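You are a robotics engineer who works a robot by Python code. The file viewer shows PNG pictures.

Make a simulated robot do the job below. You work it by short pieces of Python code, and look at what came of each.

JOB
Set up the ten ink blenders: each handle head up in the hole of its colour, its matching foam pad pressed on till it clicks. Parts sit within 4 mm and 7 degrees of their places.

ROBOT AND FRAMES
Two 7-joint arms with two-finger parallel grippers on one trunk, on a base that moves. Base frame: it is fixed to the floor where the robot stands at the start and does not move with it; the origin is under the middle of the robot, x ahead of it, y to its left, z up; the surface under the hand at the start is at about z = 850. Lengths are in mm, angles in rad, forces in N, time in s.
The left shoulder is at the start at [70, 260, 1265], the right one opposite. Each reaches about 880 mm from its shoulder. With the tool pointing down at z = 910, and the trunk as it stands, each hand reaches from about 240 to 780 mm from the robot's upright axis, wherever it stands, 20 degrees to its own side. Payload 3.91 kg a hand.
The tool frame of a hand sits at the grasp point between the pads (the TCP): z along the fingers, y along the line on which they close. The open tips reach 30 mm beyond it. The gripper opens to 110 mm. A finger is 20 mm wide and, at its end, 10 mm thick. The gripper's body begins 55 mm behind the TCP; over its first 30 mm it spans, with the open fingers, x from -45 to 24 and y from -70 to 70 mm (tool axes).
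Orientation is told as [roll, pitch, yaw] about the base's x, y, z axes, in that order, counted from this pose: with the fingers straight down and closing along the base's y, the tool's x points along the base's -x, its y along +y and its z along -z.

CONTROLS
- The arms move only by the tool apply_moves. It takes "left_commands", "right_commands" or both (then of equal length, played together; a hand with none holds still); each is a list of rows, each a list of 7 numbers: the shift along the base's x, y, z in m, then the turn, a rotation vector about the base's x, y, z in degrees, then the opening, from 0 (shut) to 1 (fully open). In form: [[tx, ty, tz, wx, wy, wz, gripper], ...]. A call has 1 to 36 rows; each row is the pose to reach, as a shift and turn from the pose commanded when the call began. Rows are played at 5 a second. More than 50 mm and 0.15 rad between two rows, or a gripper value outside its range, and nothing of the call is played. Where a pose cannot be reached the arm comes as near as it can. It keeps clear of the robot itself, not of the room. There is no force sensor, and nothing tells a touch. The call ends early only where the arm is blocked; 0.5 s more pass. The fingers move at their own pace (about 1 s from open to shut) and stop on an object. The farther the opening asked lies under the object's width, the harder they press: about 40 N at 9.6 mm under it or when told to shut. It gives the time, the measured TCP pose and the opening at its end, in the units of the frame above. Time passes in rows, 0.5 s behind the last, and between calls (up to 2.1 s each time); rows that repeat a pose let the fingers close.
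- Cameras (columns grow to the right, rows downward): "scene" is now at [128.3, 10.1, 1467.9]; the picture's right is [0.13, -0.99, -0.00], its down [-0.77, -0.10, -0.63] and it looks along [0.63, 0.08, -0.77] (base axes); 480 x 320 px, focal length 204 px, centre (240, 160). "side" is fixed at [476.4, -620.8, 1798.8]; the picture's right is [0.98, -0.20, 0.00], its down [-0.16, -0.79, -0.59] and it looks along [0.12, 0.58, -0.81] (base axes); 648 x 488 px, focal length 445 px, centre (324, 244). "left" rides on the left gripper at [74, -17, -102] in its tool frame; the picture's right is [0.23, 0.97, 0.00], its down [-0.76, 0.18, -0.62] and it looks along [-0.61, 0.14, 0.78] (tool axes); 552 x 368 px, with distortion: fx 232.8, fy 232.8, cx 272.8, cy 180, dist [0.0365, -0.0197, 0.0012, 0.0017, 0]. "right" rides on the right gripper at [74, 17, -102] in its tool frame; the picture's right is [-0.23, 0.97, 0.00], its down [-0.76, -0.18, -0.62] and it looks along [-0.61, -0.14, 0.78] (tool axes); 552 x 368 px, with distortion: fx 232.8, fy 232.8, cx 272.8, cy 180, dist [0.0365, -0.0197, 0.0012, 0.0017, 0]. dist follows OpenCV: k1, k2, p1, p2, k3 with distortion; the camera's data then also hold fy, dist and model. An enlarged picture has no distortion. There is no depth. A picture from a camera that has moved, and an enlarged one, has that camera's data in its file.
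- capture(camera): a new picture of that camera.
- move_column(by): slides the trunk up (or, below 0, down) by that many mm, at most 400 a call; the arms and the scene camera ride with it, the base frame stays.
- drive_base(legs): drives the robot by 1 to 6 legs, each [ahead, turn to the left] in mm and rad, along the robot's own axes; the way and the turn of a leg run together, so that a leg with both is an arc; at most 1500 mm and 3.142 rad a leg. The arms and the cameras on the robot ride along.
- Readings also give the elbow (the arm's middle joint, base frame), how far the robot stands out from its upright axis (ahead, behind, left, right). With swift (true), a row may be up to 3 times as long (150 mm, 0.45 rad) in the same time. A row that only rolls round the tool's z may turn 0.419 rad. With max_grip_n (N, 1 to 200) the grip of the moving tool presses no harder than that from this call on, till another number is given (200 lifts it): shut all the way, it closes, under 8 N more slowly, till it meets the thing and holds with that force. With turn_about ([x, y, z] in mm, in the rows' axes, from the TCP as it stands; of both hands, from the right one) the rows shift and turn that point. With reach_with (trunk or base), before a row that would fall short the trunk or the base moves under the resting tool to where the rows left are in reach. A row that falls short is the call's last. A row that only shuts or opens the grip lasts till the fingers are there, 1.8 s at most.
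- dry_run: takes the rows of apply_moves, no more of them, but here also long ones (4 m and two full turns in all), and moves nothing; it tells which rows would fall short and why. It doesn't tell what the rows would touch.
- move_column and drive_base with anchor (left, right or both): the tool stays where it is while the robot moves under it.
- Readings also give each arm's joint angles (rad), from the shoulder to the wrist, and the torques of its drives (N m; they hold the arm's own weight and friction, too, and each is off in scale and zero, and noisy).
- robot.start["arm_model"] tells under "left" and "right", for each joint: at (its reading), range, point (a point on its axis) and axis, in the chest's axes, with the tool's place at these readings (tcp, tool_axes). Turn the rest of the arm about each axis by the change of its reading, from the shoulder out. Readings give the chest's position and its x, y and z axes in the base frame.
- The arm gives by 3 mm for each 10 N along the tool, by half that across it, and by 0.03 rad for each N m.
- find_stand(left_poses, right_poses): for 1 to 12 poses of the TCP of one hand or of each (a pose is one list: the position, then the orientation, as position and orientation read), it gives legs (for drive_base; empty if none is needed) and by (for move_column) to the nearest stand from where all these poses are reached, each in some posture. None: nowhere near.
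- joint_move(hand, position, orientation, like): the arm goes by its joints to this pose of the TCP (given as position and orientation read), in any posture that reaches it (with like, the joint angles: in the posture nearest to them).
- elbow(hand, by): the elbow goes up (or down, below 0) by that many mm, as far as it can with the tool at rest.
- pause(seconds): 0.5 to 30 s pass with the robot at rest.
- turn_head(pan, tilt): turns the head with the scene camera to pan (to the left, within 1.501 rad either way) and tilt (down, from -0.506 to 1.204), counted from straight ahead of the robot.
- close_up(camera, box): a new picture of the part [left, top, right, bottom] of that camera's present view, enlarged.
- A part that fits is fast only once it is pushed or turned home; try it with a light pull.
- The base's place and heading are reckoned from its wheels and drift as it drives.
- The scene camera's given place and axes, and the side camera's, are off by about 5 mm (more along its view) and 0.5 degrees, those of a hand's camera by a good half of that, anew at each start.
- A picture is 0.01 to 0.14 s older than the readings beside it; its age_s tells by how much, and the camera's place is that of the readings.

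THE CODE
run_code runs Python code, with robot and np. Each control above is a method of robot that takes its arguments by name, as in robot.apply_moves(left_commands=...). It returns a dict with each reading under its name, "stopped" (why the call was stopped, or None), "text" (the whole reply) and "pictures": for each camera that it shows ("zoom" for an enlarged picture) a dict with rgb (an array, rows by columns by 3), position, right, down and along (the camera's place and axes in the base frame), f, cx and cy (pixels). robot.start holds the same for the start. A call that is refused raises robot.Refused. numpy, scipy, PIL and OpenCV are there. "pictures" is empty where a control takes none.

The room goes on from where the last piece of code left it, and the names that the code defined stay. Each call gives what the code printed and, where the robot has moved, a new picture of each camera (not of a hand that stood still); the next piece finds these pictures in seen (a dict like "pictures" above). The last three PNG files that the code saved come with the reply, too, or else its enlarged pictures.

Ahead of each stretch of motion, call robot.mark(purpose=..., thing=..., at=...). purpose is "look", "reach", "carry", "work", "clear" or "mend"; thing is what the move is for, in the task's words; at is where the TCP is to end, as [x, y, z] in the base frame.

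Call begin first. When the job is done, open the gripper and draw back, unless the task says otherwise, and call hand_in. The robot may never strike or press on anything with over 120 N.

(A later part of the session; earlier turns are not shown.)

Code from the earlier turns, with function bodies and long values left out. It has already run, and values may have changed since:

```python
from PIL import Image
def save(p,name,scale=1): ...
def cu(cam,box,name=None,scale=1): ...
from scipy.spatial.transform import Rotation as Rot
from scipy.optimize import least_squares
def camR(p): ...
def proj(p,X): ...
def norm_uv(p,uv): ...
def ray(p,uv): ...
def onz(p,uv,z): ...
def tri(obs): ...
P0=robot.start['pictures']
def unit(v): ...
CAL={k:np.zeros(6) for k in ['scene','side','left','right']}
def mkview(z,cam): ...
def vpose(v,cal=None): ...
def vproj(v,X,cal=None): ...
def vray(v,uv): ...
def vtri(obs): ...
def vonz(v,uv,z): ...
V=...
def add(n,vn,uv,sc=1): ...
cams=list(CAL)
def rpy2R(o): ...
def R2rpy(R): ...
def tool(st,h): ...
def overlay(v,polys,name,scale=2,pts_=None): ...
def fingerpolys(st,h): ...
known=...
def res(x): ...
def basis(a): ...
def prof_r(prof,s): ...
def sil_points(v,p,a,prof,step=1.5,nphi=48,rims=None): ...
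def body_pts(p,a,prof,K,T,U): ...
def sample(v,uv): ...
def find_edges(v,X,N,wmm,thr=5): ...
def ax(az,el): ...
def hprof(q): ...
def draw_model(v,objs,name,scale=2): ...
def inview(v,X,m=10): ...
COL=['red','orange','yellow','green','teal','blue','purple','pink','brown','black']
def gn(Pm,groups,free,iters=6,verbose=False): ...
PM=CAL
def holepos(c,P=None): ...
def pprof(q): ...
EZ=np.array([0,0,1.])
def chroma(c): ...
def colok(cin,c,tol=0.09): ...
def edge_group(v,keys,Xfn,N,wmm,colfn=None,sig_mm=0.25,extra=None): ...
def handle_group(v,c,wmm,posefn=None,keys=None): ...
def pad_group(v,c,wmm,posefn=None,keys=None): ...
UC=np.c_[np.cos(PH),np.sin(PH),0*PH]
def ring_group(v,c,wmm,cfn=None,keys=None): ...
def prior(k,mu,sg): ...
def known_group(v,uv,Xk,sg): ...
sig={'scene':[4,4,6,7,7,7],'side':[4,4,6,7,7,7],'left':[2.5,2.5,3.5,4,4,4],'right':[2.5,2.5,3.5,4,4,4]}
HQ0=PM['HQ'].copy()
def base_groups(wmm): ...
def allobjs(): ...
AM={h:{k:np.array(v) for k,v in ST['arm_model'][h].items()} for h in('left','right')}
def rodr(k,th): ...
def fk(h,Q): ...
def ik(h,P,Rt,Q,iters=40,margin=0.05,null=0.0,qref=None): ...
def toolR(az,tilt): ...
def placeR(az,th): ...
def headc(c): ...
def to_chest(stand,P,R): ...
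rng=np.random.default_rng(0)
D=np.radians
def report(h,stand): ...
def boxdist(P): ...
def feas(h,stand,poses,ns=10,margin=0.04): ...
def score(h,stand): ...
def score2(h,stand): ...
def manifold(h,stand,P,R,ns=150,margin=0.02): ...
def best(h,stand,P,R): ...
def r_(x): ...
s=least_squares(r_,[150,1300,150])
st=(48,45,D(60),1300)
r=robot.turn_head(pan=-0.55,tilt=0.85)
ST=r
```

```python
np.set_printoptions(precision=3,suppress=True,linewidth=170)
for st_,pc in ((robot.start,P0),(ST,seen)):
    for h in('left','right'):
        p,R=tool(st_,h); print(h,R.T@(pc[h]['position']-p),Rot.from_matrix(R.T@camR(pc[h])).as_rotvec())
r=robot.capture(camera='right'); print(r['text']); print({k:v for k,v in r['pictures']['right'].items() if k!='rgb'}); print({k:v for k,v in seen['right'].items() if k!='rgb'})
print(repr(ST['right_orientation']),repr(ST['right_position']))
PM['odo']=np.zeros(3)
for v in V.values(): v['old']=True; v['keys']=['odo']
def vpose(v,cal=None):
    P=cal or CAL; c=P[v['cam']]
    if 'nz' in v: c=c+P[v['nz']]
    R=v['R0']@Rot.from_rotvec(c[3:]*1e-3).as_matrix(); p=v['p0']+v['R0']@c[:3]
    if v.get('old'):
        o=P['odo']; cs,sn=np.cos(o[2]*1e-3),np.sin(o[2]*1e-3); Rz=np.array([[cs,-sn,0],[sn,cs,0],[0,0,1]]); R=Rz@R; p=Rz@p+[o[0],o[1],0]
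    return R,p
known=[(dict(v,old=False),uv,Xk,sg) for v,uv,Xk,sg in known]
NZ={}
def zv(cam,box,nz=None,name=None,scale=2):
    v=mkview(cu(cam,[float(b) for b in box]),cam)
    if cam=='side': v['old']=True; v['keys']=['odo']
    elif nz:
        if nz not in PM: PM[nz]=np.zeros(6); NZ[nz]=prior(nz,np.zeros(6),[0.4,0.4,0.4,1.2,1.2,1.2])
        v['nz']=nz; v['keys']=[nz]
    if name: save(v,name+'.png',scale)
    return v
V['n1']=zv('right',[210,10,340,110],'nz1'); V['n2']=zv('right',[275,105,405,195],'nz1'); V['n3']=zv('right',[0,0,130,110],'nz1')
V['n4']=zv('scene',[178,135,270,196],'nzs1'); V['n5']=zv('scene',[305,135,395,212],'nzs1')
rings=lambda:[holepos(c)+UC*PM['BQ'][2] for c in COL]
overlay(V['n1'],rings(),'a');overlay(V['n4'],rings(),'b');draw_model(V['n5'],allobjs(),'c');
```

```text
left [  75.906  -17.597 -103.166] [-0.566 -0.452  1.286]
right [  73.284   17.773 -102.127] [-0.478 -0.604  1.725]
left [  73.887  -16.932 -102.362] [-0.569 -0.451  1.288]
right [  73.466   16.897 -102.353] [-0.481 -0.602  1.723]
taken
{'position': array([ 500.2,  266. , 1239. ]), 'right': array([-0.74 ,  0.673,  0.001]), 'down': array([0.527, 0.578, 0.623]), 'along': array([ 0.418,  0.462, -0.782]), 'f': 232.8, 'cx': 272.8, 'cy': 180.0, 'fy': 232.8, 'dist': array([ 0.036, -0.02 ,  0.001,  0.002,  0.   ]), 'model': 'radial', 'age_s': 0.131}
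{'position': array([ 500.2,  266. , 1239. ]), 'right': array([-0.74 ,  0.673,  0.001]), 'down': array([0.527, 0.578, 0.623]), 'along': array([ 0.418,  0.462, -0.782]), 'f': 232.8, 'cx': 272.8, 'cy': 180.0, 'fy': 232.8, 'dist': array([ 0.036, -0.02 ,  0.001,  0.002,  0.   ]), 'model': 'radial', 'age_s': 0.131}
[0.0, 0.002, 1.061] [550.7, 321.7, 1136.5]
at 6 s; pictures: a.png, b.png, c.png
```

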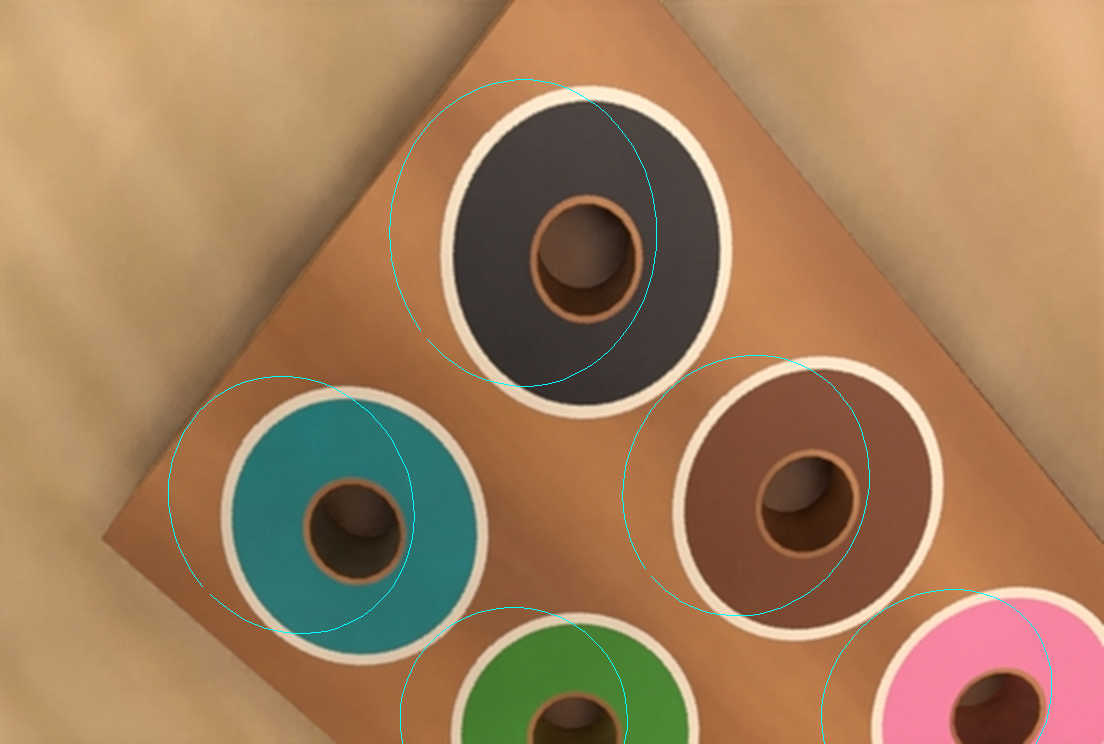

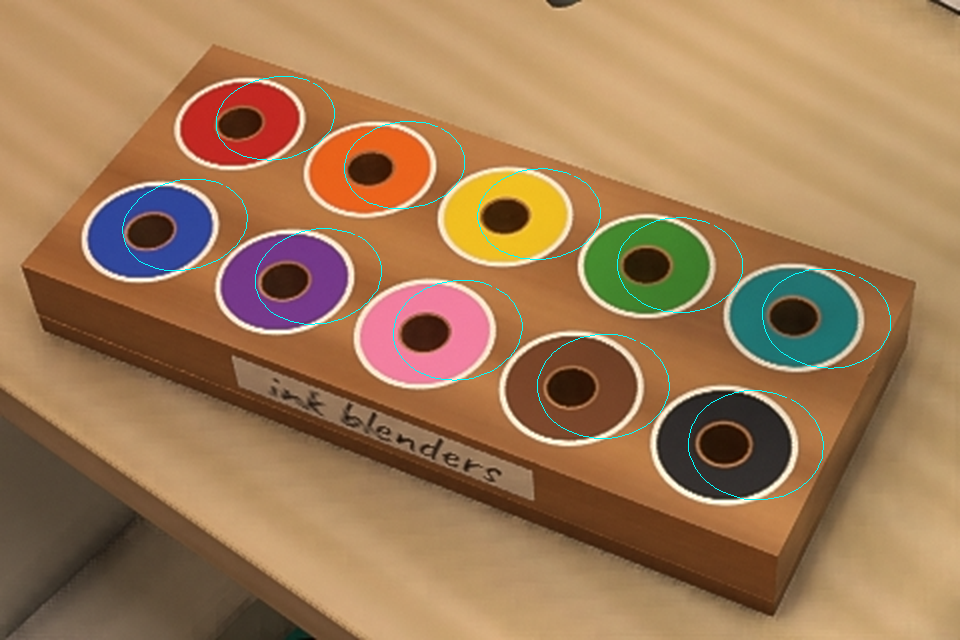

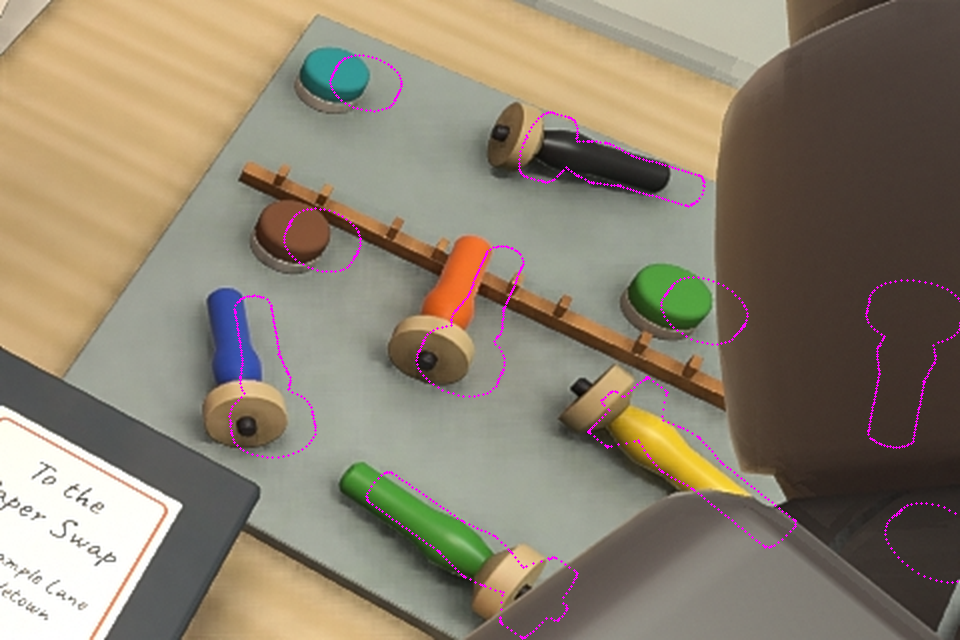

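```python
A_=np.array([holepos('black'),holepos('teal'),holepos('red'),holepos('blue'),np.r_[PM['Pteal'],874.6],np.r_[PM['Pgreen'],874.6]])
B_=np.array([vonz(V['n1'],np.array((587,259))/2,889.4)[0],vonz(V['n1'],np.array((355,531))/2,889.4)[0],vonz(V['n4'],np.array((240,123))/2,889.4)[0],vonz(V['n4'],np.array((150,231))/2,889.4)[0],vonz(V['n5'],np.array((335,68))/2,874.6)[0],vonz(V['n5'],np.array((671,289))/2,874.6)[0]])
def tf(o,X): 
    X=np.array(X,float); return Rot.from_euler('z',o[2]*1e-3).apply(X)+[o[0],o[1],0]
s=least_squares(lambda o:(tf(o,A_)-B_)[:,:2].ravel(),np.zeros(3)); print(s.x,s.fun)
o=s.x; PM['odo']=o.copy()
for c in COL:
    PM['H'+c][:3]=tf(o,PM['H'+c][:3]); PM['H'+c][3]+=o[2]*1e-3; PM['P'+c]=tf(o,np.r_[PM['P'+c],0])[:2]
PM['B'][:3]=tf(o,PM['B'][:3]); PM['B'][3]+=o[2]*1e-3
for vn,nz in dict(l1='nzl0',l2='nzl0',l4='nzl0',r1='nzr0',r2='nzr0',l3='nzs0',m1='nzs0',m2='nzs0',m3='nzs0').items():
    if nz not in PM: PM[nz]=np.zeros(6); NZ[nz]=prior(nz,np.zeros(6),[0.5,0.5,0.5,1.5,1.5,1.5])
    V[vn]['nz']=nz; V[vn]['keys']=['odo',nz]
VH=['s1','s2','s3','s4','s5','m1','m2','m3','r1','r2','l2','l4','n3','n5']; VB=['hs','l1','l3','n1','n2','n4']
PRI=[prior(c,np.zeros(6),sig[c]) for c in cams]+[prior('HQ',HQ0,np.full(13,2.)),prior('PQ',[874.6,16,8,1],[5,2,2,1]),prior('BQ',[58,62,23,25],[0.1,0.1,2,2])]+[known_group(*k) for k in known]
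for wmm in (2.5,1.5,1.0):
    G=base_groups(wmm); sd=gn(PM,G+PRI+list(NZ.values()),list(PM),4)
for k in cams+['odo','B','BQ','PQ','HQ']+list(NZ): print(k,PM[k],sd[k])
overlay(V['n1'],rings(),'a');overlay(V['n4'],rings(),'b');draw_model(V['n5'],allobjs(),'c');
```

```text
[ 0.175  0.029 18.325] [ 0.751  0.337  0.542  0.423 -0.75   0.381 -0.646  0.21   0.076 -0.398  0.028 -0.954]
scene [ 5.206 -3.439 -3.358 -2.724 -0.017  7.232] [0.786 0.657 0.88  1.041 1.238 1.357]
side [ -2.479   2.053 -10.835   1.736   1.562   2.678] [1.048 0.959 1.22  0.726 0.934 1.171]
left [ 2.623  1.698  6.251 -1.601 -0.396  3.374] [0.439 0.48  0.769 1.792 1.55  1.684]
right [-1.375  1.084  5.168  3.895  3.382 -0.143] [0.407 0.445 0.739 1.296 1.261 1.35 ]
odo [-0.168 -0.085 16.643] [0.768 0.864 1.195]
B [553.5   430.679 889.693   0.073] [0.611 0.617 0.763 0.001]
BQ [57.988 61.919 22.919 25.   ] [0.062 0.066 0.027 2.   ]
PQ [874.552  15.763   8.003   0.058] [0.784 0.036 0.134 0.06 ]
HQ [ 7.643 32.615 44.719 10.174 60.293  6.232 66.412 16.319 75.33   3.747 80.649 53.081  8.744] [0.029 0.238 0.214 0.063 0.211 0.175 0.128 0.043 0.121 0.184 0.181 0.254 0.099]
nz1 [ 0.006 -0.074  0.347  0.317 -0.39  -0.168] [0.368 0.361 0.351 1.031 1.005 1.007]
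nzs1 [ 0.055  0.029 -0.193  0.316  0.323  0.234] [0.369 0.367 0.35  0.865 0.877 0.994]
nzl0 [ 0.178 -0.121 -0.113  0.099  0.062  0.546] [0.438 0.438 0.474 1.373 1.375 1.391]
nzr0 [ 0.2    0.126 -0.395  0.108  1.495  0.134] [0.427 0.428 0.4   1.171 1.098 1.11 ]
nzs0 [ 0.068 -0.236  0.243  0.153 -0.166  0.147] [0.441 0.436 0.399 0.918 0.933 1.078]
at 6 s; pictures: a.png, b.png, c.png
```

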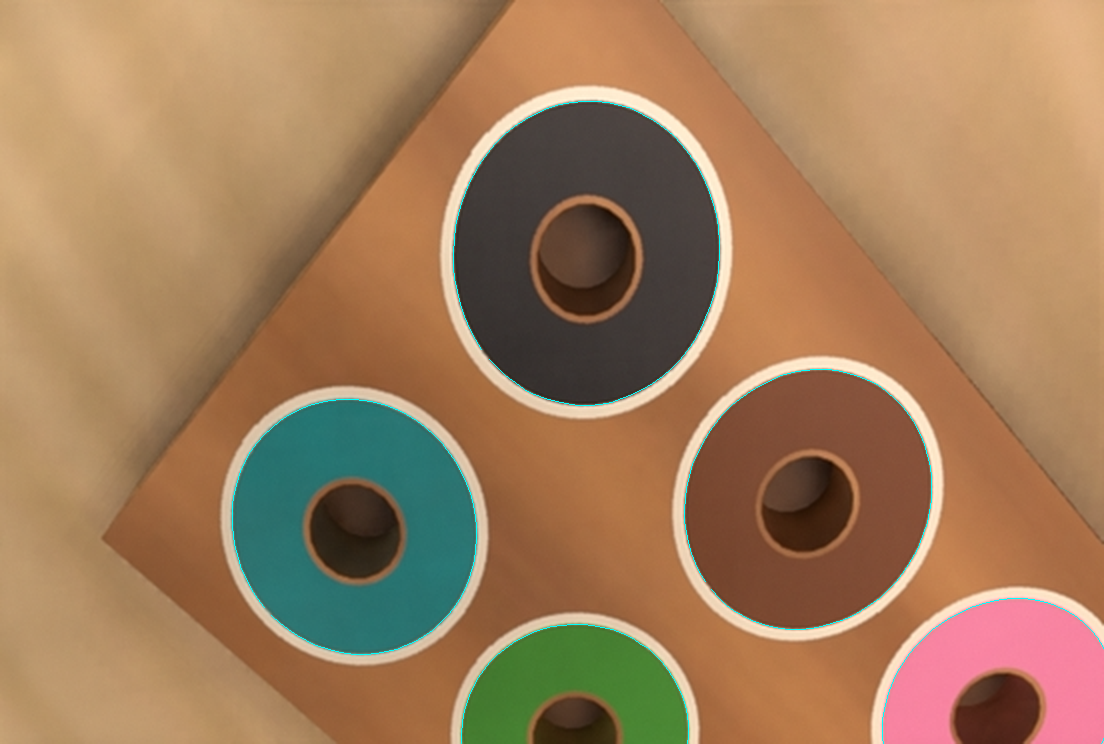

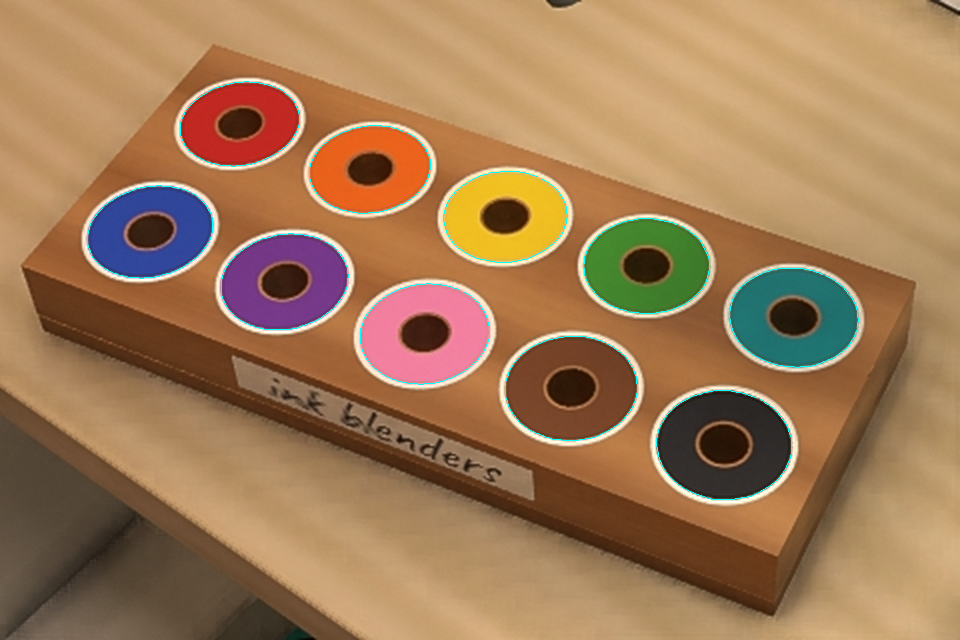

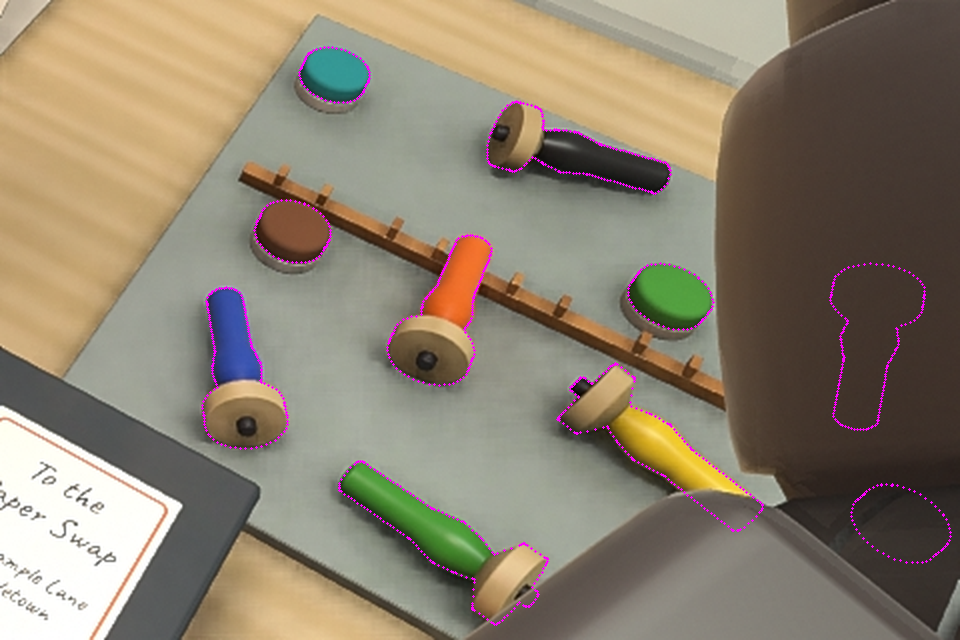

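```python
from scipy.interpolate import PchipInterpolator
from scipy.spatial.transform import Slerp
CMD={'p':np.array([550.5,321.55,1136.65]),'R':rpy2R([0,0.001,1.061]),'g':110.,'az':1.061,'tilt':0.}
MATZ=lambda:PM['PQ'][0]-16
def ori(az,tilt,roll=0): return toolR(az,tilt)@Rot.from_euler('x',roll).as_matrix()
def path(wps,start=None,vmax=45,wmax=0.135,ease=True):
    """wps: (pos, az, tilt, grip, speed[mm/row]); a smooth curve through them, cut into rows"""
    s0=start or CMD; pts_=[np.r_[s0['p'],s0['az'],s0['tilt'],s0['g']]]+[np.r_[w[0],w[1],w[2],w[3]] for w in wps]; sp=[w[4] if len(w)>4 else vmax for w in wps]
    A=np.array(pts_); d=np.maximum(np.linalg.norm(np.diff(A[:,:3],axis=0),axis=1)/np.array(sp),np.hypot(np.diff(A[:,3]),np.diff(A[:,4]))/wmax)+1e-3
    t=np.r_[0,np.cumsum(d)]; f=PchipInterpolator(t,A); tt=np.linspace(0,t[-1],1500); B=f(tt)
    spd=np.array(sp)[np.clip(np.searchsorted(t,tt[1:])-1,0,len(sp)-1)]
    ds=np.maximum(np.linalg.norm(np.diff(B[:,:3],axis=0),axis=1)/spd,np.hypot(np.diff(B[:,3]),np.diff(B[:,4]))/wmax)+1e-9; S=np.r_[0,np.cumsum(ds)]
    n=int(np.ceil(S[-1]+(1 if ease and S[-1]>3 else 0)-1e-6)); w=np.ones(n)
    if ease and S[-1]>3: w[0]=w[-1]=0.5
    u=np.cumsum(w)/w.sum()*S[-1]; B=f(np.interp(u,S,tt))
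    return [dict(p=b[:3],R=toolR(b[3],b[4]),g=b[5],az=b[3],tilt=b[4]) for b in B]
def rows(ps):
    return [[*((q['p']-CMD['p'])/1000),*np.degrees(Rot.from_matrix(q['R']@CMD['R'].T).as_rotvec()),float(np.clip(q['g']/110,0,1))] for q in ps]
def dry(ps,maxn=36):
    if len(ps)>maxn: ps=[ps[i] for i in np.round(np.linspace(0,len(ps)-1,maxn)).astype(int)]
    r=robot.dry_run(right_commands=[[float(x) for x in r_] for r_ in rows(ps)]); return r
def grasp_pose(c,al,clear=3.5):
    az=PM['H'+c][3]
    if az<D(-80): az+=2*np.pi
    R=toolR(az,al); hc=headc(c); zc=30-(hc[2]-MATZ()-clear-10*np.sin(abs(al)))/np.cos(al)
    return hc-zc*R[:,2],az,zc
pg,az,zc=grasp_pose('red',D(15)); print(pg,np.degrees(az),zc)
pre=pg-70*toolR(az,D(15))[:,2]
p1=path([(pre+[0,60,90],az+D(15),D(12),46),(pre,az,D(15),46,30)])
print(len(p1)); r=dry(p1); print(r['text'], [k for k in r])
```

```text
[ 638.245 -411.563  893.618] -42.839168684847145 19.586735838310112
21
right hand would fall short: row 6, 7, 8, 9, 10, 11, 12, 13, 14, 15, 16, 17, 18, 19, 20, 21 (row 6: joint 3, 5, 7 at its end (1 is at the shoulder); short by 20.0 mm and 0.035 rad; another posture of the arm reaches the last pose; with reach_with the robot looks for a place from which the rows are in reach) ['stopped', 'text', 'right hand would fall short', 'pictures']
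at 6 s; pictures: scene, side
```

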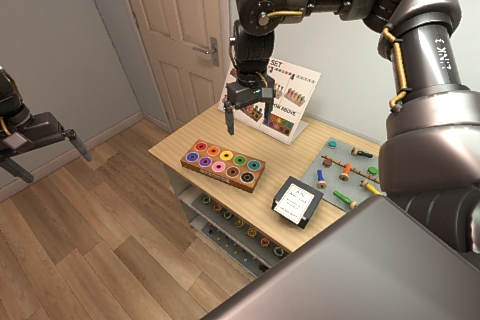

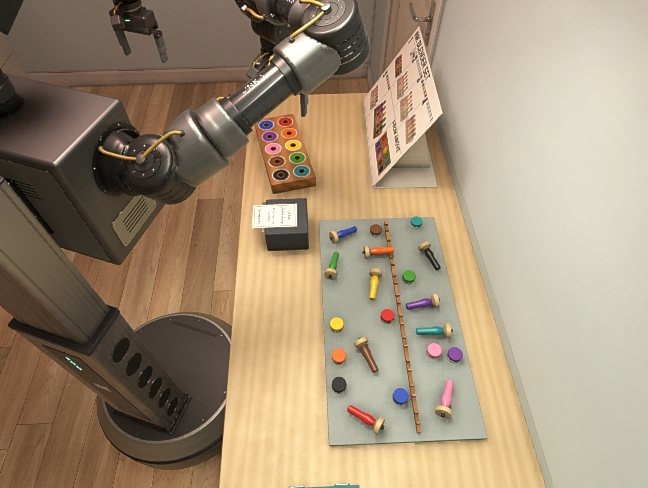

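```python
def stand_of(st): 
    c=st['chest position']; a=st['chest axes'][0]; return (c[0],c[1],np.arctan2(a[1],a[0]),c[2])
def fkw(Q,stand=None):
    x,y,hd,z=stand or stand_of(ST); p,R,Ps,_=fk('right',Q); Rz=Rot.from_euler('z',hd).as_matrix(); o=np.array([x,y,z])
    return p@Rz.T+o,Rz@R,Ps@Rz.T+o
def qnow(): return np.array(ST['right_joint angles'])
LO,HI=AM['right']['range'].T
# obstacles as point clouds
def boxpts(c0,e1,e2,e3,step=8):
    n=[max(2,int(np.linalg.norm(e)/step)+1) for e in(e1,e2,e3)]; g=np.stack(np.meshgrid(*[np.linspace(0,1,k) for k in n],indexing='ij'),-1).reshape(-1,3)
    g=g[((g==0)|(g==1)).any(1)]; return np.array(c0)+g@np.array([e1,e2,e3],float)
def revpts(p,a,prof,ds=3,n=24):
    e1,e2=basis(a); ss=np.unique(np.r_[prof[:,0],np.arange(prof[0,0],prof[-1,0],ds)]); ph=np.arange(n)*2*np.pi/n; u=np.outer(np.cos(ph),e1)+np.outer(np.sin(ph),e2)
    return np.vstack([p+s_*a+prof_r(prof,s_)*u for s_ in ss]+[p+prof[-1,0]*a+0.5*prof[-1,1]*u])
STATE={'H'+c:'mat' for c in COL}; STATE.update({'P'+c:'mat' for c in COL})
DEPTH=28.
def obstacles(skip=()):
    o=PM['odo']; O={}
    O['printer']=tf(o,boxpts([458,62,852],[112,-14,0],[18,124,0],[0,0,76])); O['label']=tf(o,boxpts([432,90,920],[100,-14,0],[12,84,0],[0,0,10]))
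    O['board']=tf(o,boxpts([795,232,852],[83,420,0],[146,-30,262],[5,0,0],15)); O['rail']=tf(o,boxpts([789,95,858],[-89,-540,0],[10,-1.6,0],[0,0,17],4))
    O['wall']=tf(o,boxpts([895,-700,852],[200,1250,0],[0,0,600],[5,0,0],30))
    Rb=Rot.from_euler('z',PM['B'][3]); O['holder']=PM['B'][:3]+Rb.apply(boxpts([-65,-149,-36],[130,0,0],[0,298,0],[0,0,36],6))
    for c in COL:
        if STATE['H'+c]=='mat': O['H'+c]=revpts(PM['H'+c][:3],ax(*PM['H'+c][3:]),hprof(PM['HQ']))
        elif STATE['H'+c]=='in': O['H'+c]=revpts(holepos(c)-[0,0,DEPTH],EZ,hprof(PM['HQ']))
        pp=np.array([(-16,16),(0,16.)])
        if STATE['P'+c]=='mat': O['P'+c]=revpts(np.r_[PM['P'+c],PM['PQ'][0]],EZ,pp)
        elif STATE['P'+c]=='in': O['P'+c]=revpts(holepos(c)+[0,0,75+16-DEPTH],EZ,pp)
    return {k:v for k,v in O.items() if k not in skip}
def gboxes(g):
    w=g/2; B={}
    for s_,n in((1,'+'),(-1,'-')):
        B['tip'+n]=([-10,min(s_*w,s_*(w+10)),5],[10,max(s_*w,s_*(w+10)),30]); B['fing'+n]=([-13,min(s_*w,s_*(w+17)),-55],[13,max(s_*w,s_*(w+17)),5])
    B['body']=([-28,-68,-118],[26,68,-55]); B['back']=([-45,-35,-85],[0,35,-55]); B['box']=([-68,-35,-140],[0,35,-85]); B['wrist']=([-48,-48,-235],[48,48,-118]); B['cam']=([56,-4,-135],[102,40,-88])
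    return B
def clearance(ps,skip=(),held=None,sub=3,top=4):
    O=obstacles(skip); nm=np.concatenate([[k]*len(v) for k,v in O.items()]); X=np.vstack(list(O.values())); res_={}
    seq=[CMD]+list(ps) if sub else list(ps); L=[]
    for i in range(len(seq)-1):
        sl=Slerp([0,1],Rot.from_matrix([seq[i]['R'],seq[i+1]['R']]))
        for u in (np.arange(max(sub,1))+1)/max(sub,1): L.append((i,seq[i]['p']*(1-u)+seq[i+1]['p']*u,sl(u).as_matrix(),seq[i]['g']*(1-u)+seq[i+1]['g']*u))
    def upd(key,d,i):
        if key not in res_ or d<res_[key][0]: res_[key]=(round(float(d),1),i)
    for i,p,R,g in L:
        near=np.linalg.norm(X-p,axis=1)<330; Y=(X[near]-p)@R; B=gboxes(g)
        for bn,(lo,hi) in B.items():
            if near.any():
                d=np.linalg.norm(np.maximum(0,np.maximum(np.array(lo)-Y,Y-np.array(hi))),axis=1); j=d.argmin(); upd((bn,str(nm[near][j])),d[j],i)
            cz=p[2]+np.minimum(R[2]*lo,R[2]*hi).sum(); upd((bn,'mat'),cz-MATZ(),i)
        if held is not None:
            hp,ha,prof=held; W=Y-hp; s_=W@ha; rr=np.sqrt(np.maximum((W*W).sum(1)-s_**2,0)); sc=np.clip(s_,prof[0,0],prof[-1,0])
            if near.any(): d=np.hypot(s_-sc,np.maximum(0,rr-prof_r(prof,sc))); j=d.argmin(); upd(('held',str(nm[near][j])),d[j],i)
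    return sorted([(v[0],k,v[1]) for k,v in res_.items()])[:top]
def goal_q(P,R,qfrom,w=0.04,n=3,stand=None):
    Q,Ps=manifold('right',stand or stand_of(ST),P,R,ns=300)
    if len(Q)==0: return None
    mg=np.minimum(Q-LO,HI-Q).min(1); cost=-np.minimum(mg,0.4)+w*np.linalg.norm(Q-qfrom,axis=1)**2; return Q[cost.argmin()]
print(fkw(qnow())[0],ST['right_position'])
for c,al in(('red',15),('red',22),('orange',30),('yellow',30),('green',30),('teal',15)):
    pg,az,zc=grasp_pose(c,D(al)); R=toolR(az,D(al)); Q,Ps=manifold('right',stand_of(ST),pg-70*R[:,2],R,ns=300); o=np.argsort(Q[:,0]); print(c,al,len(Q)); print(np.c_[Q[o],Ps[o,3,2]+1266][::max(1,len(Q)//8)].round(2))
```

```text
[[ 550.283  321.291 1136.792]] [550.7, 321.7, 1136.5]
red 15 186
[[   0.57    1.96   -2.55    1.24    0.51    0.89   -2.93 1359.44]
 [   0.57    1.96   -2.55    1.24    0.51    0.89   -2.93 1359.44]
 [   0.57    1.96   -2.55    1.24    0.51    0.89   -2.93 1359.44]
 [   0.58    1.97   -2.53    1.25    0.46    0.89   -2.96 1361.55]
 [   0.59    1.98   -2.51    1.25    0.42    0.9    -2.98 1362.96]
 [   0.74    2.07   -2.34    1.28   -0.1     0.92    2.98 1371.05]
 [   0.76    2.08   -2.33    1.27   -0.15    0.91    2.94 1370.6 ]
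 [   1.06    2.15   -2.15    1.17   -0.85    0.82    2.49 1341.72]
 [   1.42    2.17   -1.96    0.93   -1.45    0.51    2.08 1282.26]]
red 22 83
[[   0.87    1.99   -2.49    1.07   -0.08    1.15    2.98 1335.56]
 [   0.88    1.99   -2.49    1.07   -0.09    1.15    2.97 1335.48]
 [   0.88    1.99   -2.48    1.07   -0.12    1.15    2.95 1335.29]
 [   0.88    2.     -2.47    1.06   -0.14    1.15    2.94 1335.06]
 [   0.89    2.     -2.46    1.06   -0.2     1.15    2.9  1334.39]
 [   0.95    2.01   -2.41    1.03   -0.43    1.14    2.73 1329.09]
 [   1.18    1.98   -2.38    0.84   -1.02    1.1     2.26 1294.97]
 [   1.37    1.92   -2.5     0.63   -1.3     1.11    1.98 1263.92]
 [   1.39    1.91   -2.52    0.61   -1.32    1.12    1.96 1260.64]]
orange 30 146
[[  -0.99    2.55   -0.58    2.43    0.     -0.86    0.41 1411.98]
 [  -0.92    2.46   -0.5     2.43   -0.19   -0.86    0.45 1416.04]
 [  -0.83    2.31   -0.36    2.43   -0.49   -0.85    0.51 1410.17]
 [  -0.81    2.26   -0.32    2.43   -0.57   -0.85    0.53 1405.55]
 [  -0.78    1.79    0.19    2.46   -1.37   -0.79    0.66 1308.04]
 [  -0.77    1.81    0.16    2.46   -1.35   -0.79    0.66 1313.01]
 [  -0.76    1.83    0.13    2.46   -1.32   -0.79    0.65 1317.16]
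 [  -0.75    1.84    0.11    2.45   -1.3    -0.8     0.65 1320.45]
 [  -0.72    1.94   -0.02    2.45   -1.14   -0.81    0.63 1346.52]]
yellow 30 80
[[  -1.04    2.55   -0.52    1.74   -0.27    0.58    2.1  1396.81]
 [  -1.02    2.52   -0.48    1.73   -0.34    0.58    2.07 1398.05]
 [  -0.99    2.03    0.26    1.62   -1.32    0.32    1.71 1337.24]
 [  -0.98    2.04    0.23    1.63   -1.29    0.34    1.72 1341.34]
 [  -0.97    2.06    0.2     1.63   -1.27    0.35    1.73 1344.69]
 [  -0.96    2.07    0.17    1.64   -1.24    0.36    1.73 1347.44]
 [  -0.95    2.09    0.14    1.64   -1.21    0.37    1.74 1351.33]
 [  -0.95    2.1     0.11    1.65   -1.18    0.38    1.75 1354.78]]
green 30 200
[[  -1.12    2.04   -1.32    2.39    1.45   -0.11   -2.01 1321.33]
 [  -0.46    2.     -1.61    2.38    1.02   -0.14   -1.99 1383.67]
 [   0.03    2.03   -1.82    2.38    0.71   -0.15   -1.97 1407.86]
 [   0.44    2.1    -1.95    2.37    0.4    -0.16   -1.96 1410.87]
 [   0.76    2.17   -2.02    2.37    0.12   -0.16   -1.94 1395.82]
 [   1.04    2.26   -2.04    2.37   -0.16   -0.16   -1.92 1364.15]
 [   1.31    2.35   -2.02    2.38   -0.45   -0.16   -1.9  1317.09]
 [   1.81    2.51   -1.9     2.38   -1.07   -0.13   -1.87 1188.05]]
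teal 15 201
[[  -1.13    1.76   -0.22    0.59   -0.78    1.24    2.35 1265.82]
 [  -1.13    1.76   -0.22    0.59   -0.78    1.24    2.35 1265.82]
 [  -0.94    1.76   -0.43    0.67   -0.65    1.22    2.47 1278.55]
 [  -0.86    1.77   -0.53    0.7    -0.57    1.21    2.54 1284.78]
 [  -0.8     1.79   -0.95    0.75    0.42    1.21   -2.95 1293.36]
 [  -0.78    1.79   -0.95    0.76    0.38    1.2    -2.98 1294.89]
 [  -0.78    1.79   -0.95    0.76    0.37    1.2    -2.98 1295.06]
 [  -0.73    1.79   -0.74    0.78   -0.32    1.2     2.75 1296.91]
 [   0.8     1.49   -2.55    0.27    1.01    1.44   -2.39 1213.67]]
at 6 s; pictures: none, as the robot has not moved
```

```python
def held_of(c,al):
    """planned handle pose in the tool frame: tip, axis"""
    pg,az,zc=grasp_pose(c,al); R=toolR(az,al); return R.T@(PM['H'+c][:3]-pg),R.T@ax(*PM['H'+c][3:])
def insert_pose(c,hp,ha,azp,h):
    """tool pose that has the handle upright with its tip h above the hole's mouth"""
    th=np.arctan2(-ha[0],-ha[2]); R=toolR(azp-np.pi,th); return holepos(c)+[0,0,h]-R@hp,azp-np.pi,th
def cycle(c,al,azp,start,lift=55):
    pg,az,zc=grasp_pose(c,al); R=toolR(az,al); pre=pg-55*R[:,2]; hp,ha=held_of(c,al); pi_,azi,ti=insert_pose(c,hp,ha,azp,12)
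    mid=np.array([700,150,1005.]); f=lambda a,b:np.linalg.norm((mid-a)[:2])/(np.linalg.norm((mid-a)[:2])+np.linalg.norm((mid-b)[:2]))
    u=f(start['p'],pre); a=path([(mid,start['az']+(az-start['az'])*u,start['tilt']+(al-start['tilt'])*u,46),(pre,az,al,46)],start)
    b=path([(pg,az,al,46,20)],a[-1]); u=f(pg,pi_)
    c_=path([(pg+[0,0,lift],az,al,24),(mid,az+(azi-az)*u,al+(ti-al)*u,24),(pi_+[0,0,25],azi,ti,24),(pi_,azi,ti,24)],b[-1])
    d=path([(pi_-[0,0,40],azi,ti,24,20)],c_[-1]); e=path([(d[-1]['p']-50*d[-1]['R'][:,2],azi,ti,46)],d[-1])
    return a,b,c_,d,e
def shift(ps,dz): return [dict(q,p=q['p']-[0,0,dz]) for q in ps]
def thin(ps,k): 
    idx=sorted(set(list(range(k-1,len(ps),k))+[len(ps)-1])); return [ps[i] for i in idx]
for dz in (50,90,130):
    for c,al in(('red',18),('orange',35),('yellow',30),('green',30),('teal',15)):
        a,b,c_,d,e=cycle(c,D(al),D(290),CMD); segs=[thin(a,3),b[-1:],thin(c_,3),d[-1:],e[-1:]]
        r=dry(shift(sum(segs,[]),dz)); print(dz,c,np.cumsum([len(s_) for s_ in segs]),r['text'][:260])
```

```text
50 red [ 7  8 18 19 20] right hand would fall short: row 13, 14, 15, 16, 17, 18, 19, 20 (row 13: joint 1, 2 at its end (1 is at the shoulder); short by 46.0 mm and 0.122 rad; no clear posture reaches the last pose from here; it does with the base 600.0 mm ahead and 0.0 to the left; w
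50 orange [ 6  7 13 14 15] right hand would fall short: row 11, 12, 13, 14, 15 (row 11: joint 3, 5 at its end (1 is at the shoulder); short by 100.0 mm and 0.227 rad; no clear posture reaches the last pose from here; it does with the base 450.0 mm ahead and 0.0 to the left; with reach_w
50 yellow [ 4  5 11 12 13] right hand would fall short: row 8, 9, 10, 11, 12, 13 (row 8: joint 3, 5 at its end (1 is at the shoulder); short by 46.0 mm and 0.07 rad; no clear posture reaches the last pose from here; it does with the base 200.0 mm ahead and 0.0 to the left; with reach_wi
50 green [ 9 10 18 19 20] right hand would fall short: row 9, 10, 11, 16, 17, 18, 19, 20 (row 9: joint 5, 7 at its end (1 is at the shoulder); short by 9.0 mm and 1.414 rad; the last pose is in reach with the trunk moved by -200.0 mm; with reach_with the robot looks for a place from wh
50 teal [ 6  7 14 15 16] right hand would fall short: row 9, 10, 11, 12, 13, 14, 15, 16 (row 9: joint 3, 5 at its end (1 is at the shoulder); short by 44.0 mm and 0.157 rad; the last pose is in reach with the trunk moved by -150.0 mm; with reach_with the robot looks for a place from w
90 red [ 7  8 18 19 20] right hand would fall short: row 7, 8, 12, 13, 14, 15, 16, 17, 18, 19, 20 (row 7: joint 3 at its end (1 is at the shoulder); short by 6.0 mm and 0.017 rad; no clear posture reaches the last pose from here; it does with the base 450.0 mm ahead and 0.0 to the le
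90 orange [ 6  7 13 14 15] right hand would fall short: row 11, 12, 13, 14, 15 (row 11: joint 3, 5 at its end (1 is at the shoulder); short by 88.0 mm and 0.192 rad; no clear posture reaches the last pose from here; it does with the base 300.0 mm ahead and 0.0 to the left; with reach_wi
90 yellow [ 4  5 11 12 13] right hand would fall short: row 8, 9, 10, 11, 12, 13 (row 8: joint 3, 5 at its end (1 is at the shoulder); short by 20.0 mm and 0.035 rad; no clear posture reaches the last pose from here; it does with the base 300.0 mm ahead and 0.0 to the left and the trunk
90 green [ 9 10 18 19 20] right hand would fall short: row 9, 10, 11, 16, 17, 18, 19, 20 (row 9: joint 5, 7 at its end (1 is at the shoulder); short by 7.0 mm and 1.257 rad; the last pose is in reach with the trunk moved by -250.0 mm; with reach_with the robot looks for a place from wh
90 teal [ 6  7 14 15 16] right hand would fall short: row 11, 12, 13, 14, 15, 16 (row 11: joint 3, 5 at its end (1 is at the shoulder); short by 87.0 mm and 0.314 rad; the last pose is in reach with the trunk moved by -200.0 mm; with reach_with the robot looks for a place from which t
130 red [ 7  8 18 19 20] right hand would fall short: row 7, 8, 13, 14, 15, 16, 17, 18, 19, 20 (row 7: joint 3, 5 at its end (1 is at the shoulder); short by 33.0 mm and 0.07 rad; no clear posture reaches the last pose from here; it does with the base 600.0 mm ahead and 0.0 to the lef
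130 orange [ 6  7 13 14 15] right hand would fall short: row 11, 12, 13, 14, 15 (row 11: joint 3, 5 at its end (1 is at the shoulder); short by 83.0 mm and 0.175 rad; no clear posture reaches the last pose from here; it does with the base 450.0 mm ahead and 0.0 to the left; with reach_wi
130 yellow [ 4  5 11 12 13] right hand would fall short: row 8, 9, 10, 11, 12, 13 (row 8: joint 3, 5 at its end (1 is at the shoulder); short by 11.0 mm and 0.017 rad; no clear posture reaches the last pose from here; it does with the base 300.0 mm ahead and 0.0 to the left and the trunk
130 green [ 9 10 18 19 20] right hand would fall short: row 9, 10, 11, 13, 14, 15, 16, 17, 18, 19, 20 (row 9: joint 2, 5, 7 at its end (1 is at the shoulder); short by 6.0 mm and 1.065 rad; the last pose is in reach with the trunk moved by -300.0 mm; with reach_with the robot looks for 
130 teal [ 6  7 14 15 16] right hand would fall short: row 6, 7, 11, 12, 13, 14, 15, 16 (row 6: joint 7 at its end (1 is at the shoulder); short by 7.0 mm and 0.017 rad; the last pose is in reach with the trunk moved by -250.0 mm; with reach_with the robot looks for a place from which
at 6 s; pictures: scene, side
```

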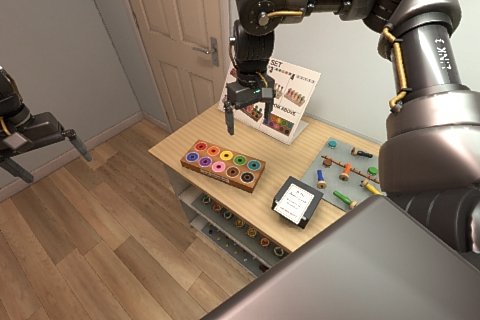

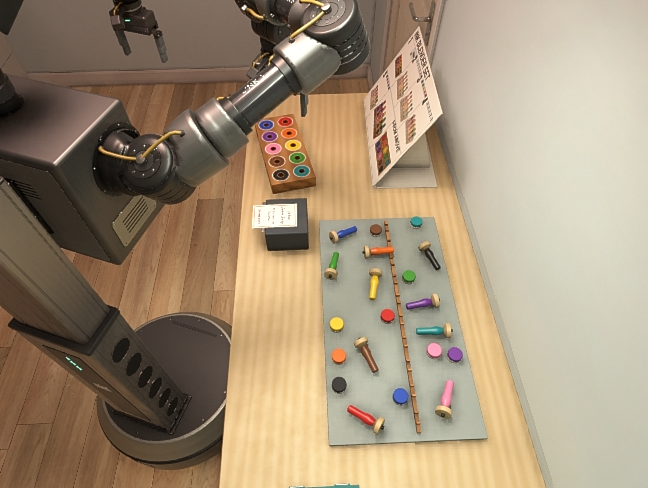

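```python
def insert_pose(c,hp,ha,azp,h):
    th=-np.arctan2(-ha[0],-ha[2]); R=toolR(azp-np.pi,th); return holepos(c)+[0,0,h]-R@hp,azp-np.pi,th
hp,ha=held_of('red',D(18)); p_,a_,t_=insert_pose('red',hp,ha,D(290),12); print(toolR(a_,t_)@ha,np.degrees([a_,t_]),p_)
def short(r):
    t=r['text']; 
    if 'fall short:' not in t: return 'OK '+t[:60]
    return t.split('fall short:')[1].split('; with reach')[0].replace(' (1 is at the shoulder)','')[:210]
for dz in (0,50,90,130):
    for c,al in(('red',18),('orange',35),('yellow',30),('green',30),('teal',15)):
        a,b,c_,d,e=cycle(c,D(al),D(280),CMD); segs=[thin(a,3),b[-1:],thin(c_,3),d[-1:],e[-1:]]
        r=dry(shift(sum(segs,[]),dz)); print(dz,c,np.cumsum([len(s_) for s_ in segs]),short(r))
```

```text
[0. 0. 1.] [110.    -65.317] [582.166 531.56  980.725]
0 red [ 7  8 17 18 19]  row 3, 4, 5, 6, 7, 8, 9, 10, 11, 12, 13 (row 3: joint 3, 5 at its end; short by 12.0 mm and 0.035 rad; another posture of the arm reaches the last pose
0 orange [ 6  7 14 15 16]  row 5, 6, 8 (row 5: joint 3, 5 at its end; short by 18.0 mm and 0.087 rad; another posture of the arm reaches the last pose
0 yellow [ 4  5 10 11 12]  row 4, 6, 7 (row 4: joint 3, 5 at its end; short by 42.0 mm and 0.052 rad; another posture of the arm reaches the last pose
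0 green [ 9 10 19 20 21]  row 9, 10, 11, 20 (row 9: joint 7 at its end; short by 10.0 mm and 1.606 rad; another posture of the arm reaches the last pose
0 teal [ 6  7 15 16 17]  row 4, 5, 6, 7, 8, 9, 10, 11, 12 (row 4: joint 3, 5 at its end; short by 75.0 mm and 0.14 rad; another posture of the arm reaches the last pose
50 red [ 7  8 17 18 19] OK every row is in reach
50 orange [ 6  7 14 15 16] OK every row is in reach
50 yellow [ 4  5 10 11 12] OK every row is in reach
50 green [ 9 10 19 20 21]  row 9, 10, 11 (row 9: joint 5, 7 at its end; short by 9.0 mm and 1.414 rad; another posture of the arm reaches the last pose
50 teal [ 6  7 15 16 17] OK every row is in reach
90 red [ 7  8 17 18 19]  row 7, 8 (row 7: joint 3 at its end; short by 6.0 mm and 0.017 rad; another posture of the arm reaches the last pose
90 orange [ 6  7 14 15 16] OK every row is in reach
90 yellow [ 4  5 10 11 12] OK every row is in reach
90 green [ 9 10 19 20 21]  row 9, 10, 11 (row 9: joint 5, 7 at its end; short by 7.0 mm and 1.257 rad; another posture of the arm reaches the last pose
90 teal [ 6  7 15 16 17] OK every row is in reach
130 red [ 7  8 17 18 19]  row 7, 8 (row 7: joint 3, 5 at its end; short by 33.0 mm and 0.07 rad; another posture of the arm reaches the last pose
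130 orange [ 6  7 14 15 16] OK every row is in reach
130 yellow [ 4  5 10 11 12] OK every row is in reach
130 green [ 9 10 19 20 21]  row 9, 10, 11, 12, 13, 14 (row 9: joint 2, 5, 7 at its end; short by 6.0 mm and 1.065 rad; another posture of the arm reaches the last pose
130 teal [ 6  7 15 16 17]  row 6, 7 (row 6: joint 7 at its end; short by 7.0 mm and 0.017 rad; another posture of the arm reaches the last pose
at 6 s; pictures: scene, side
```

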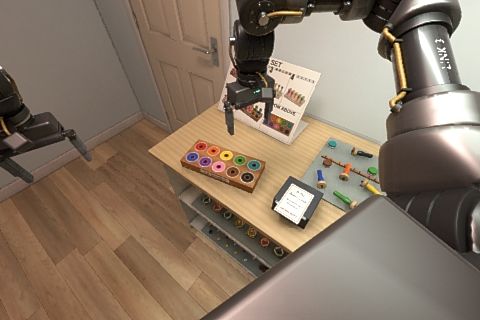

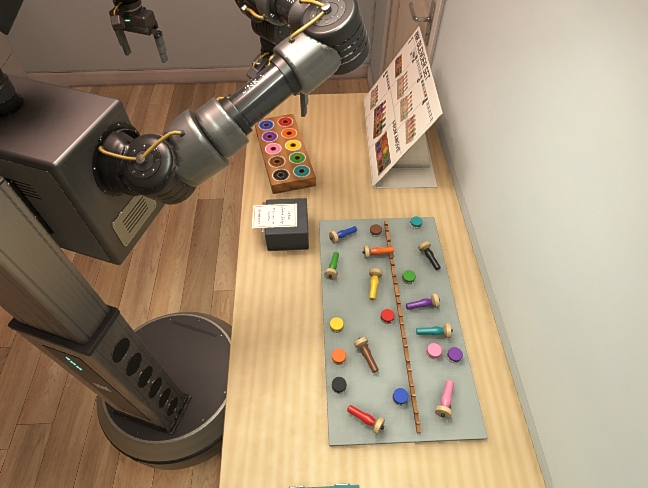

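```python
def rows(ps):
    out=[]; prev=np.array([0,0,0,1.])
    for q in ps:
        qq=Rot.from_matrix(q['R']@CMD['R'].T).as_quat()
        if qq@prev<0: qq=-qq
        prev=qq; n=np.linalg.norm(qq[:3]); rv=qq[:3]/n*2*np.arctan2(n,qq[3]) if n>1e-12 else np.zeros(3)
        out.append([float(x) for x in (*((q['p']-CMD['p'])/1000),*np.degrees(rv),np.clip(q['g']/110,0,1))])
    return out
PLAN=dict(red=(18,280),orange=(35,280),yellow=(32,285),green=(32,290),teal=(15,300),blue=(25,245),purple=(15,245),pink=(18,245),brown=(38,250),black=(40,265))
S0=dict(STATE); CM0=dict(CMD)
for c in COL:
    al,azp=PLAN[c]
    if c=='blue':
        for k in COL[:5]: STATE['P'+k]='in'
    a,b,c_,d,e=cycle(c,D(al),D(azp),CMD); segs=[thin(a,3),b[-1:],thin(c_,3),d[-1:],e[-1:]]
    r=dry(shift(sum(segs,[]),55)); print(c,len(a),len(c_),np.cumsum([len(s_) for s_ in segs]),short(r))
    hp,ha=held_of(c,D(al))
    print('   pick',clearance(a[3:]+b,skip=['H'+c],sub=0,top=5)); print('   carry',clearance(c_[2:],skip=['H'+c],held=(hp,ha,hprof(PM['HQ'])),sub=0,top=3)); print('   insert',clearance(c_[-1:]+d+e,skip=['H'+c],sub=0))
    STATE['H'+c]='in'
STATE.update(S0)
```

```text
red 20 25 [ 7  8 17 18 19] OK every row is in reach
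   pick [(3.5, ('tip+', 'mat'), 18), (3.5, ('tip-', 'mat'), 18), (24.3, ('fing+', 'Pblue'), 18), (26.3, ('fing+', 'mat'), 18), (26.3, ('fing-', 'mat'), 18)]
   carry [(12.0, ('held', 'holder'), 21), (35.1, ('cam', 'holder'), 21), (45.7, ('held', 'Hblue'), 9)]
   insert [(0.0, ('cam', 'holder'), 2), (26.2, ('cam', 'mat'), 2), (29.4, ('tip+', 'holder'), 2), (29.5, ('tip-', 'holder'), 2)]
orange 17 19 [ 6  7 14 15 16] OK every row is in reach
   pick [(3.5, ('tip+', 'mat'), 15), (3.5, ('tip-', 'mat'), 15), (20.7, ('fing+', 'Hyellow'), 15), (21.2, ('box', 'printer'), 14), (22.3, ('fing+', 'mat'), 15)]
   carry [(12.0, ('held', 'holder'), 15), (46.5, ('tip-', 'Hred'), 15), (48.8, ('tip+', 'Hred'), 15)]
   insert [(21.9, ('cam', 'holder'), 2), (29.6, ('tip-', 'Hred'), 2), (30.0, ('tip+', 'holder'), 2), (34.9, ('tip+', 'Hred'), 1)]
yellow 12 15 [ 4  5 10 11 12] OK every row is in reach
   pick [(3.5, ('tip+', 'mat'), 10), (3.5, ('tip-', 'mat'), 10), (6.7, ('fing-', 'rail'), 10), (8.4, ('tip-', 'rail'), 10), (23.1, ('fing+', 'mat'), 10)]
   carry [(12.0, ('held', 'holder'), 11), (45.1, ('tip-', 'Horange'), 11), (49.0, ('tip+', 'Horange'), 11)]
   insert [(27.6, ('tip-', 'Horange'), 2), (29.4, ('tip+', 'holder'), 2), (31.9, ('cam', 'holder'), 2), (34.9, ('tip+', 'Horange'), 1)]
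green 26 24 [ 9 10 18 19 20] OK every row is in reach
   pick [(3.5, ('tip+', 'mat'), 24), (3.5, ('tip-', 'mat'), 24), (23.1, ('fing+', 'mat'), 24), (23.1, ('fing-', 'mat'), 24), (42.1, ('tip-', 'Hblue'), 15)]
   carry [(12.0, ('held', 'holder'), 20), (44.1, ('tip-', 'Hyellow'), 20), (49.9, ('tip+', 'Hyellow'), 20)]
   insert [(26.4, ('tip-', 'Hyellow'), 2), (29.4, ('tip+', 'holder'), 2), (33.2, ('cam', 'printer'), 2), (36.3, ('tip+', 'Hyellow'), 1)]
teal 17 24 [ 6  7 15 16 17] OK every row is in reach
   pick [(1.8, ('wrist', 'wall'), 12), (3.5, ('tip+', 'mat'), 15), (3.5, ('tip-', 'mat'), 15), (5.1, ('box', 'wall'), 12), (6.0, ('tip-', 'Ppurple'), 15)]
   carry [(12.0, ('held', 'holder'), 20), (37.3, ('tip-', 'Hgreen'), 20), (39.3, ('cam', 'printer'), 20)]
   insert [(18.9, ('cam', 'mat'), 2), (21.1, ('body', 'printer'), 2), (22.6, ('tip-', 'Hgreen'), 2), (29.5, ('tip+', 'holder'), 2)]
blue 20 24 [ 7  8 16 17 18] OK every row is in reach
   pick [(0.0, ('back', 'printer'), 18), (3.5, ('tip+', 'mat'), 18), (3.5, ('tip-', 'mat'), 18), (3.7, ('body', 'printer'), 18), (13.1, ('fing-', 'printer'), 18)]
   carry [(0.0, ('held', 'Hgreen'), 13), (0.0, ('held', 'Hyellow'), 15), (0.0, ('held', 'Pyellow'), 14)]
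   insert [(19.9, ('tip-', 'Hred'), 2), (20.2, ('tip-', 'Pred'), 1), (26.9, ('body', 'Pyellow'), 2), (28.2, ('fing-', 'Pred'), 2)]
purple 15 19 [ 5  6 13 14 15] OK every row is in reach
   pick [(3.5, ('tip+', 'mat'), 13), (3.5, ('tip-', 'mat'), 13), (11.8, ('wrist', 'wall'), 10), (18.8, ('box', 'wall'), 10), (26.9, ('fing+', 'mat'), 13)]
   carry [(0.0, ('held', 'Hgreen'), 11), (0.0, ('held', 'Hteal'), 10), (12.0, ('held', 'holder'), 15)]
   insert [(19.1, ('cam', 'mat'), 2), (19.9, ('tip-', 'Horange'), 2), (20.2, ('tip-', 'Porange'), 1), (21.4, ('tip+', 'Hblue'), 2)]
pink 24 28 [ 8  9 19 20 21]  row 9 (row 9: joint 3 at its end; short by 16.0 mm and 0.0 rad; another posture of the arm reaches the last pose
   pick [(3.5, ('tip+', 'mat'), 22), (3.5, ('tip-', 'mat'), 22), (11.1, ('fing-', 'rail'), 22), (13.9, ('tip-', 'rail'), 22), (26.3, ('fing+', 'mat'), 22)]
   carry [(0.0, ('held', 'Hgreen'), 21), (0.0, ('held', 'Hteal'), 19), (12.0, ('held', 'holder'), 24)]
   insert [(19.8, ('tip-', 'Hyellow'), 2), (20.2, ('tip-', 'Pyellow'), 1), (21.3, ('tip+', 'Hpurple'), 2), (26.8, ('body', 'Pteal'), 2)]
brown 15 18 [ 5  6 12 13 14]  row 5, 12, 13, 14 (row 5: joint 3, 5 at its end; short by 98.0 mm and 0.157 rad; another posture of the arm reaches the last pose
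   pick [(3.5, ('tip+', 'mat'), 13), (3.5, ('tip-', 'mat'), 13), (21.4, ('fing+', 'mat'), 13), (21.4, ('fing-', 'mat'), 13), (48.9, ('back', 'mat'), 13)]
   carry [(0.0, ('held', 'Hteal'), 11), (12.0, ('held', 'holder'), 14), (24.9, ('held', 'Pteal'), 10)]
   insert [(20.4, ('tip-', 'Hgreen'), 2), (20.8, ('tip-', 'Pgreen'), 1), (23.5, ('fing-', 'Pgreen'), 2), (24.0, ('tip+', 'Hpink'), 2)]
black 12 14 [ 4  5 10 11 12] OK every row is in reach
   pick [(3.5, ('tip+', 'mat'), 10), (3.5, ('tip-', 'mat'), 10), (20.7, ('fing+', 'mat'), 10), (20.7, ('fing-', 'mat'), 10), (34.2, ('wrist', 'board'), 7)]
   carry [(12.0, ('held', 'holder'), 10), (25.7, ('tip-', 'Pteal'), 10), (26.3, ('held', 'Pteal'), 8)]
   insert [(14.8, ('cam', 'label'), 2), (18.1, ('fing-', 'Pteal'), 2), (20.3, ('tip-', 'Pteal'), 3), (22.9, ('tip-', 'Hteal'), 2)]
at 6 s; pictures: scene, side
```

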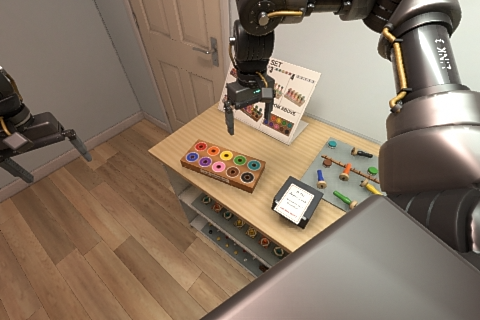

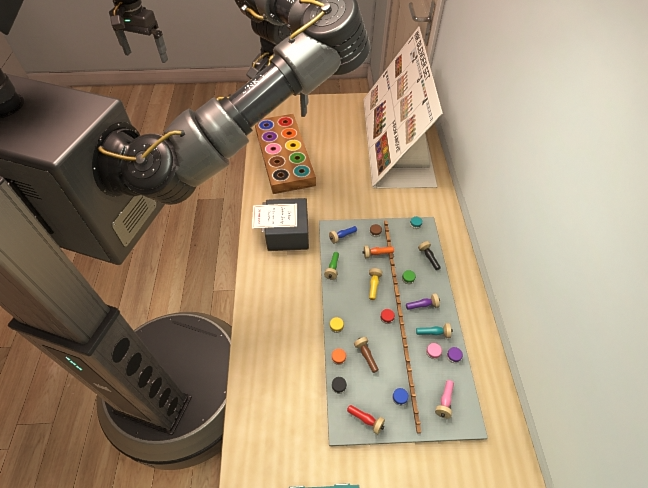

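```python
def boxpolys(p,R,B):
    out=[]
    for lo,hi in B.values():
        c=np.array([[x,y,z] for x in(lo[0],hi[0]) for y in(lo[1],hi[1]) for z in(lo[2],hi[2])],float)@R.T+p
        out+=[c[[0,1,3,2,0,4,5,7,6,4]],c[[1,5]],c[[3,7]],c[[2,6]]]
    return out
v=zv('scene',[195,15,315,140]); overlay(v,boxpolys(*tool(ST,'right'),gboxes(110)),'a',3)
v=mkview(P0['side'],'side'); v=dict(V['bs'],old=False); overlay(v,boxpolys(*tool(robot.start,'left'),gboxes(110)),'b',2)
vd1=zv('side',[375,0,465,68]); vd2=zv('scene',[170,15,260,75])
im=Image.new('RGB',(1130,490)); im.paste(Image.fromarray(vd1['rgb']),(0,0)); im.paste(Image.fromarray(vd2['rgb']),(650,0)); im.save('c.png')
```

```text
at 6 s; pictures: a.png, b.png, c.png
```

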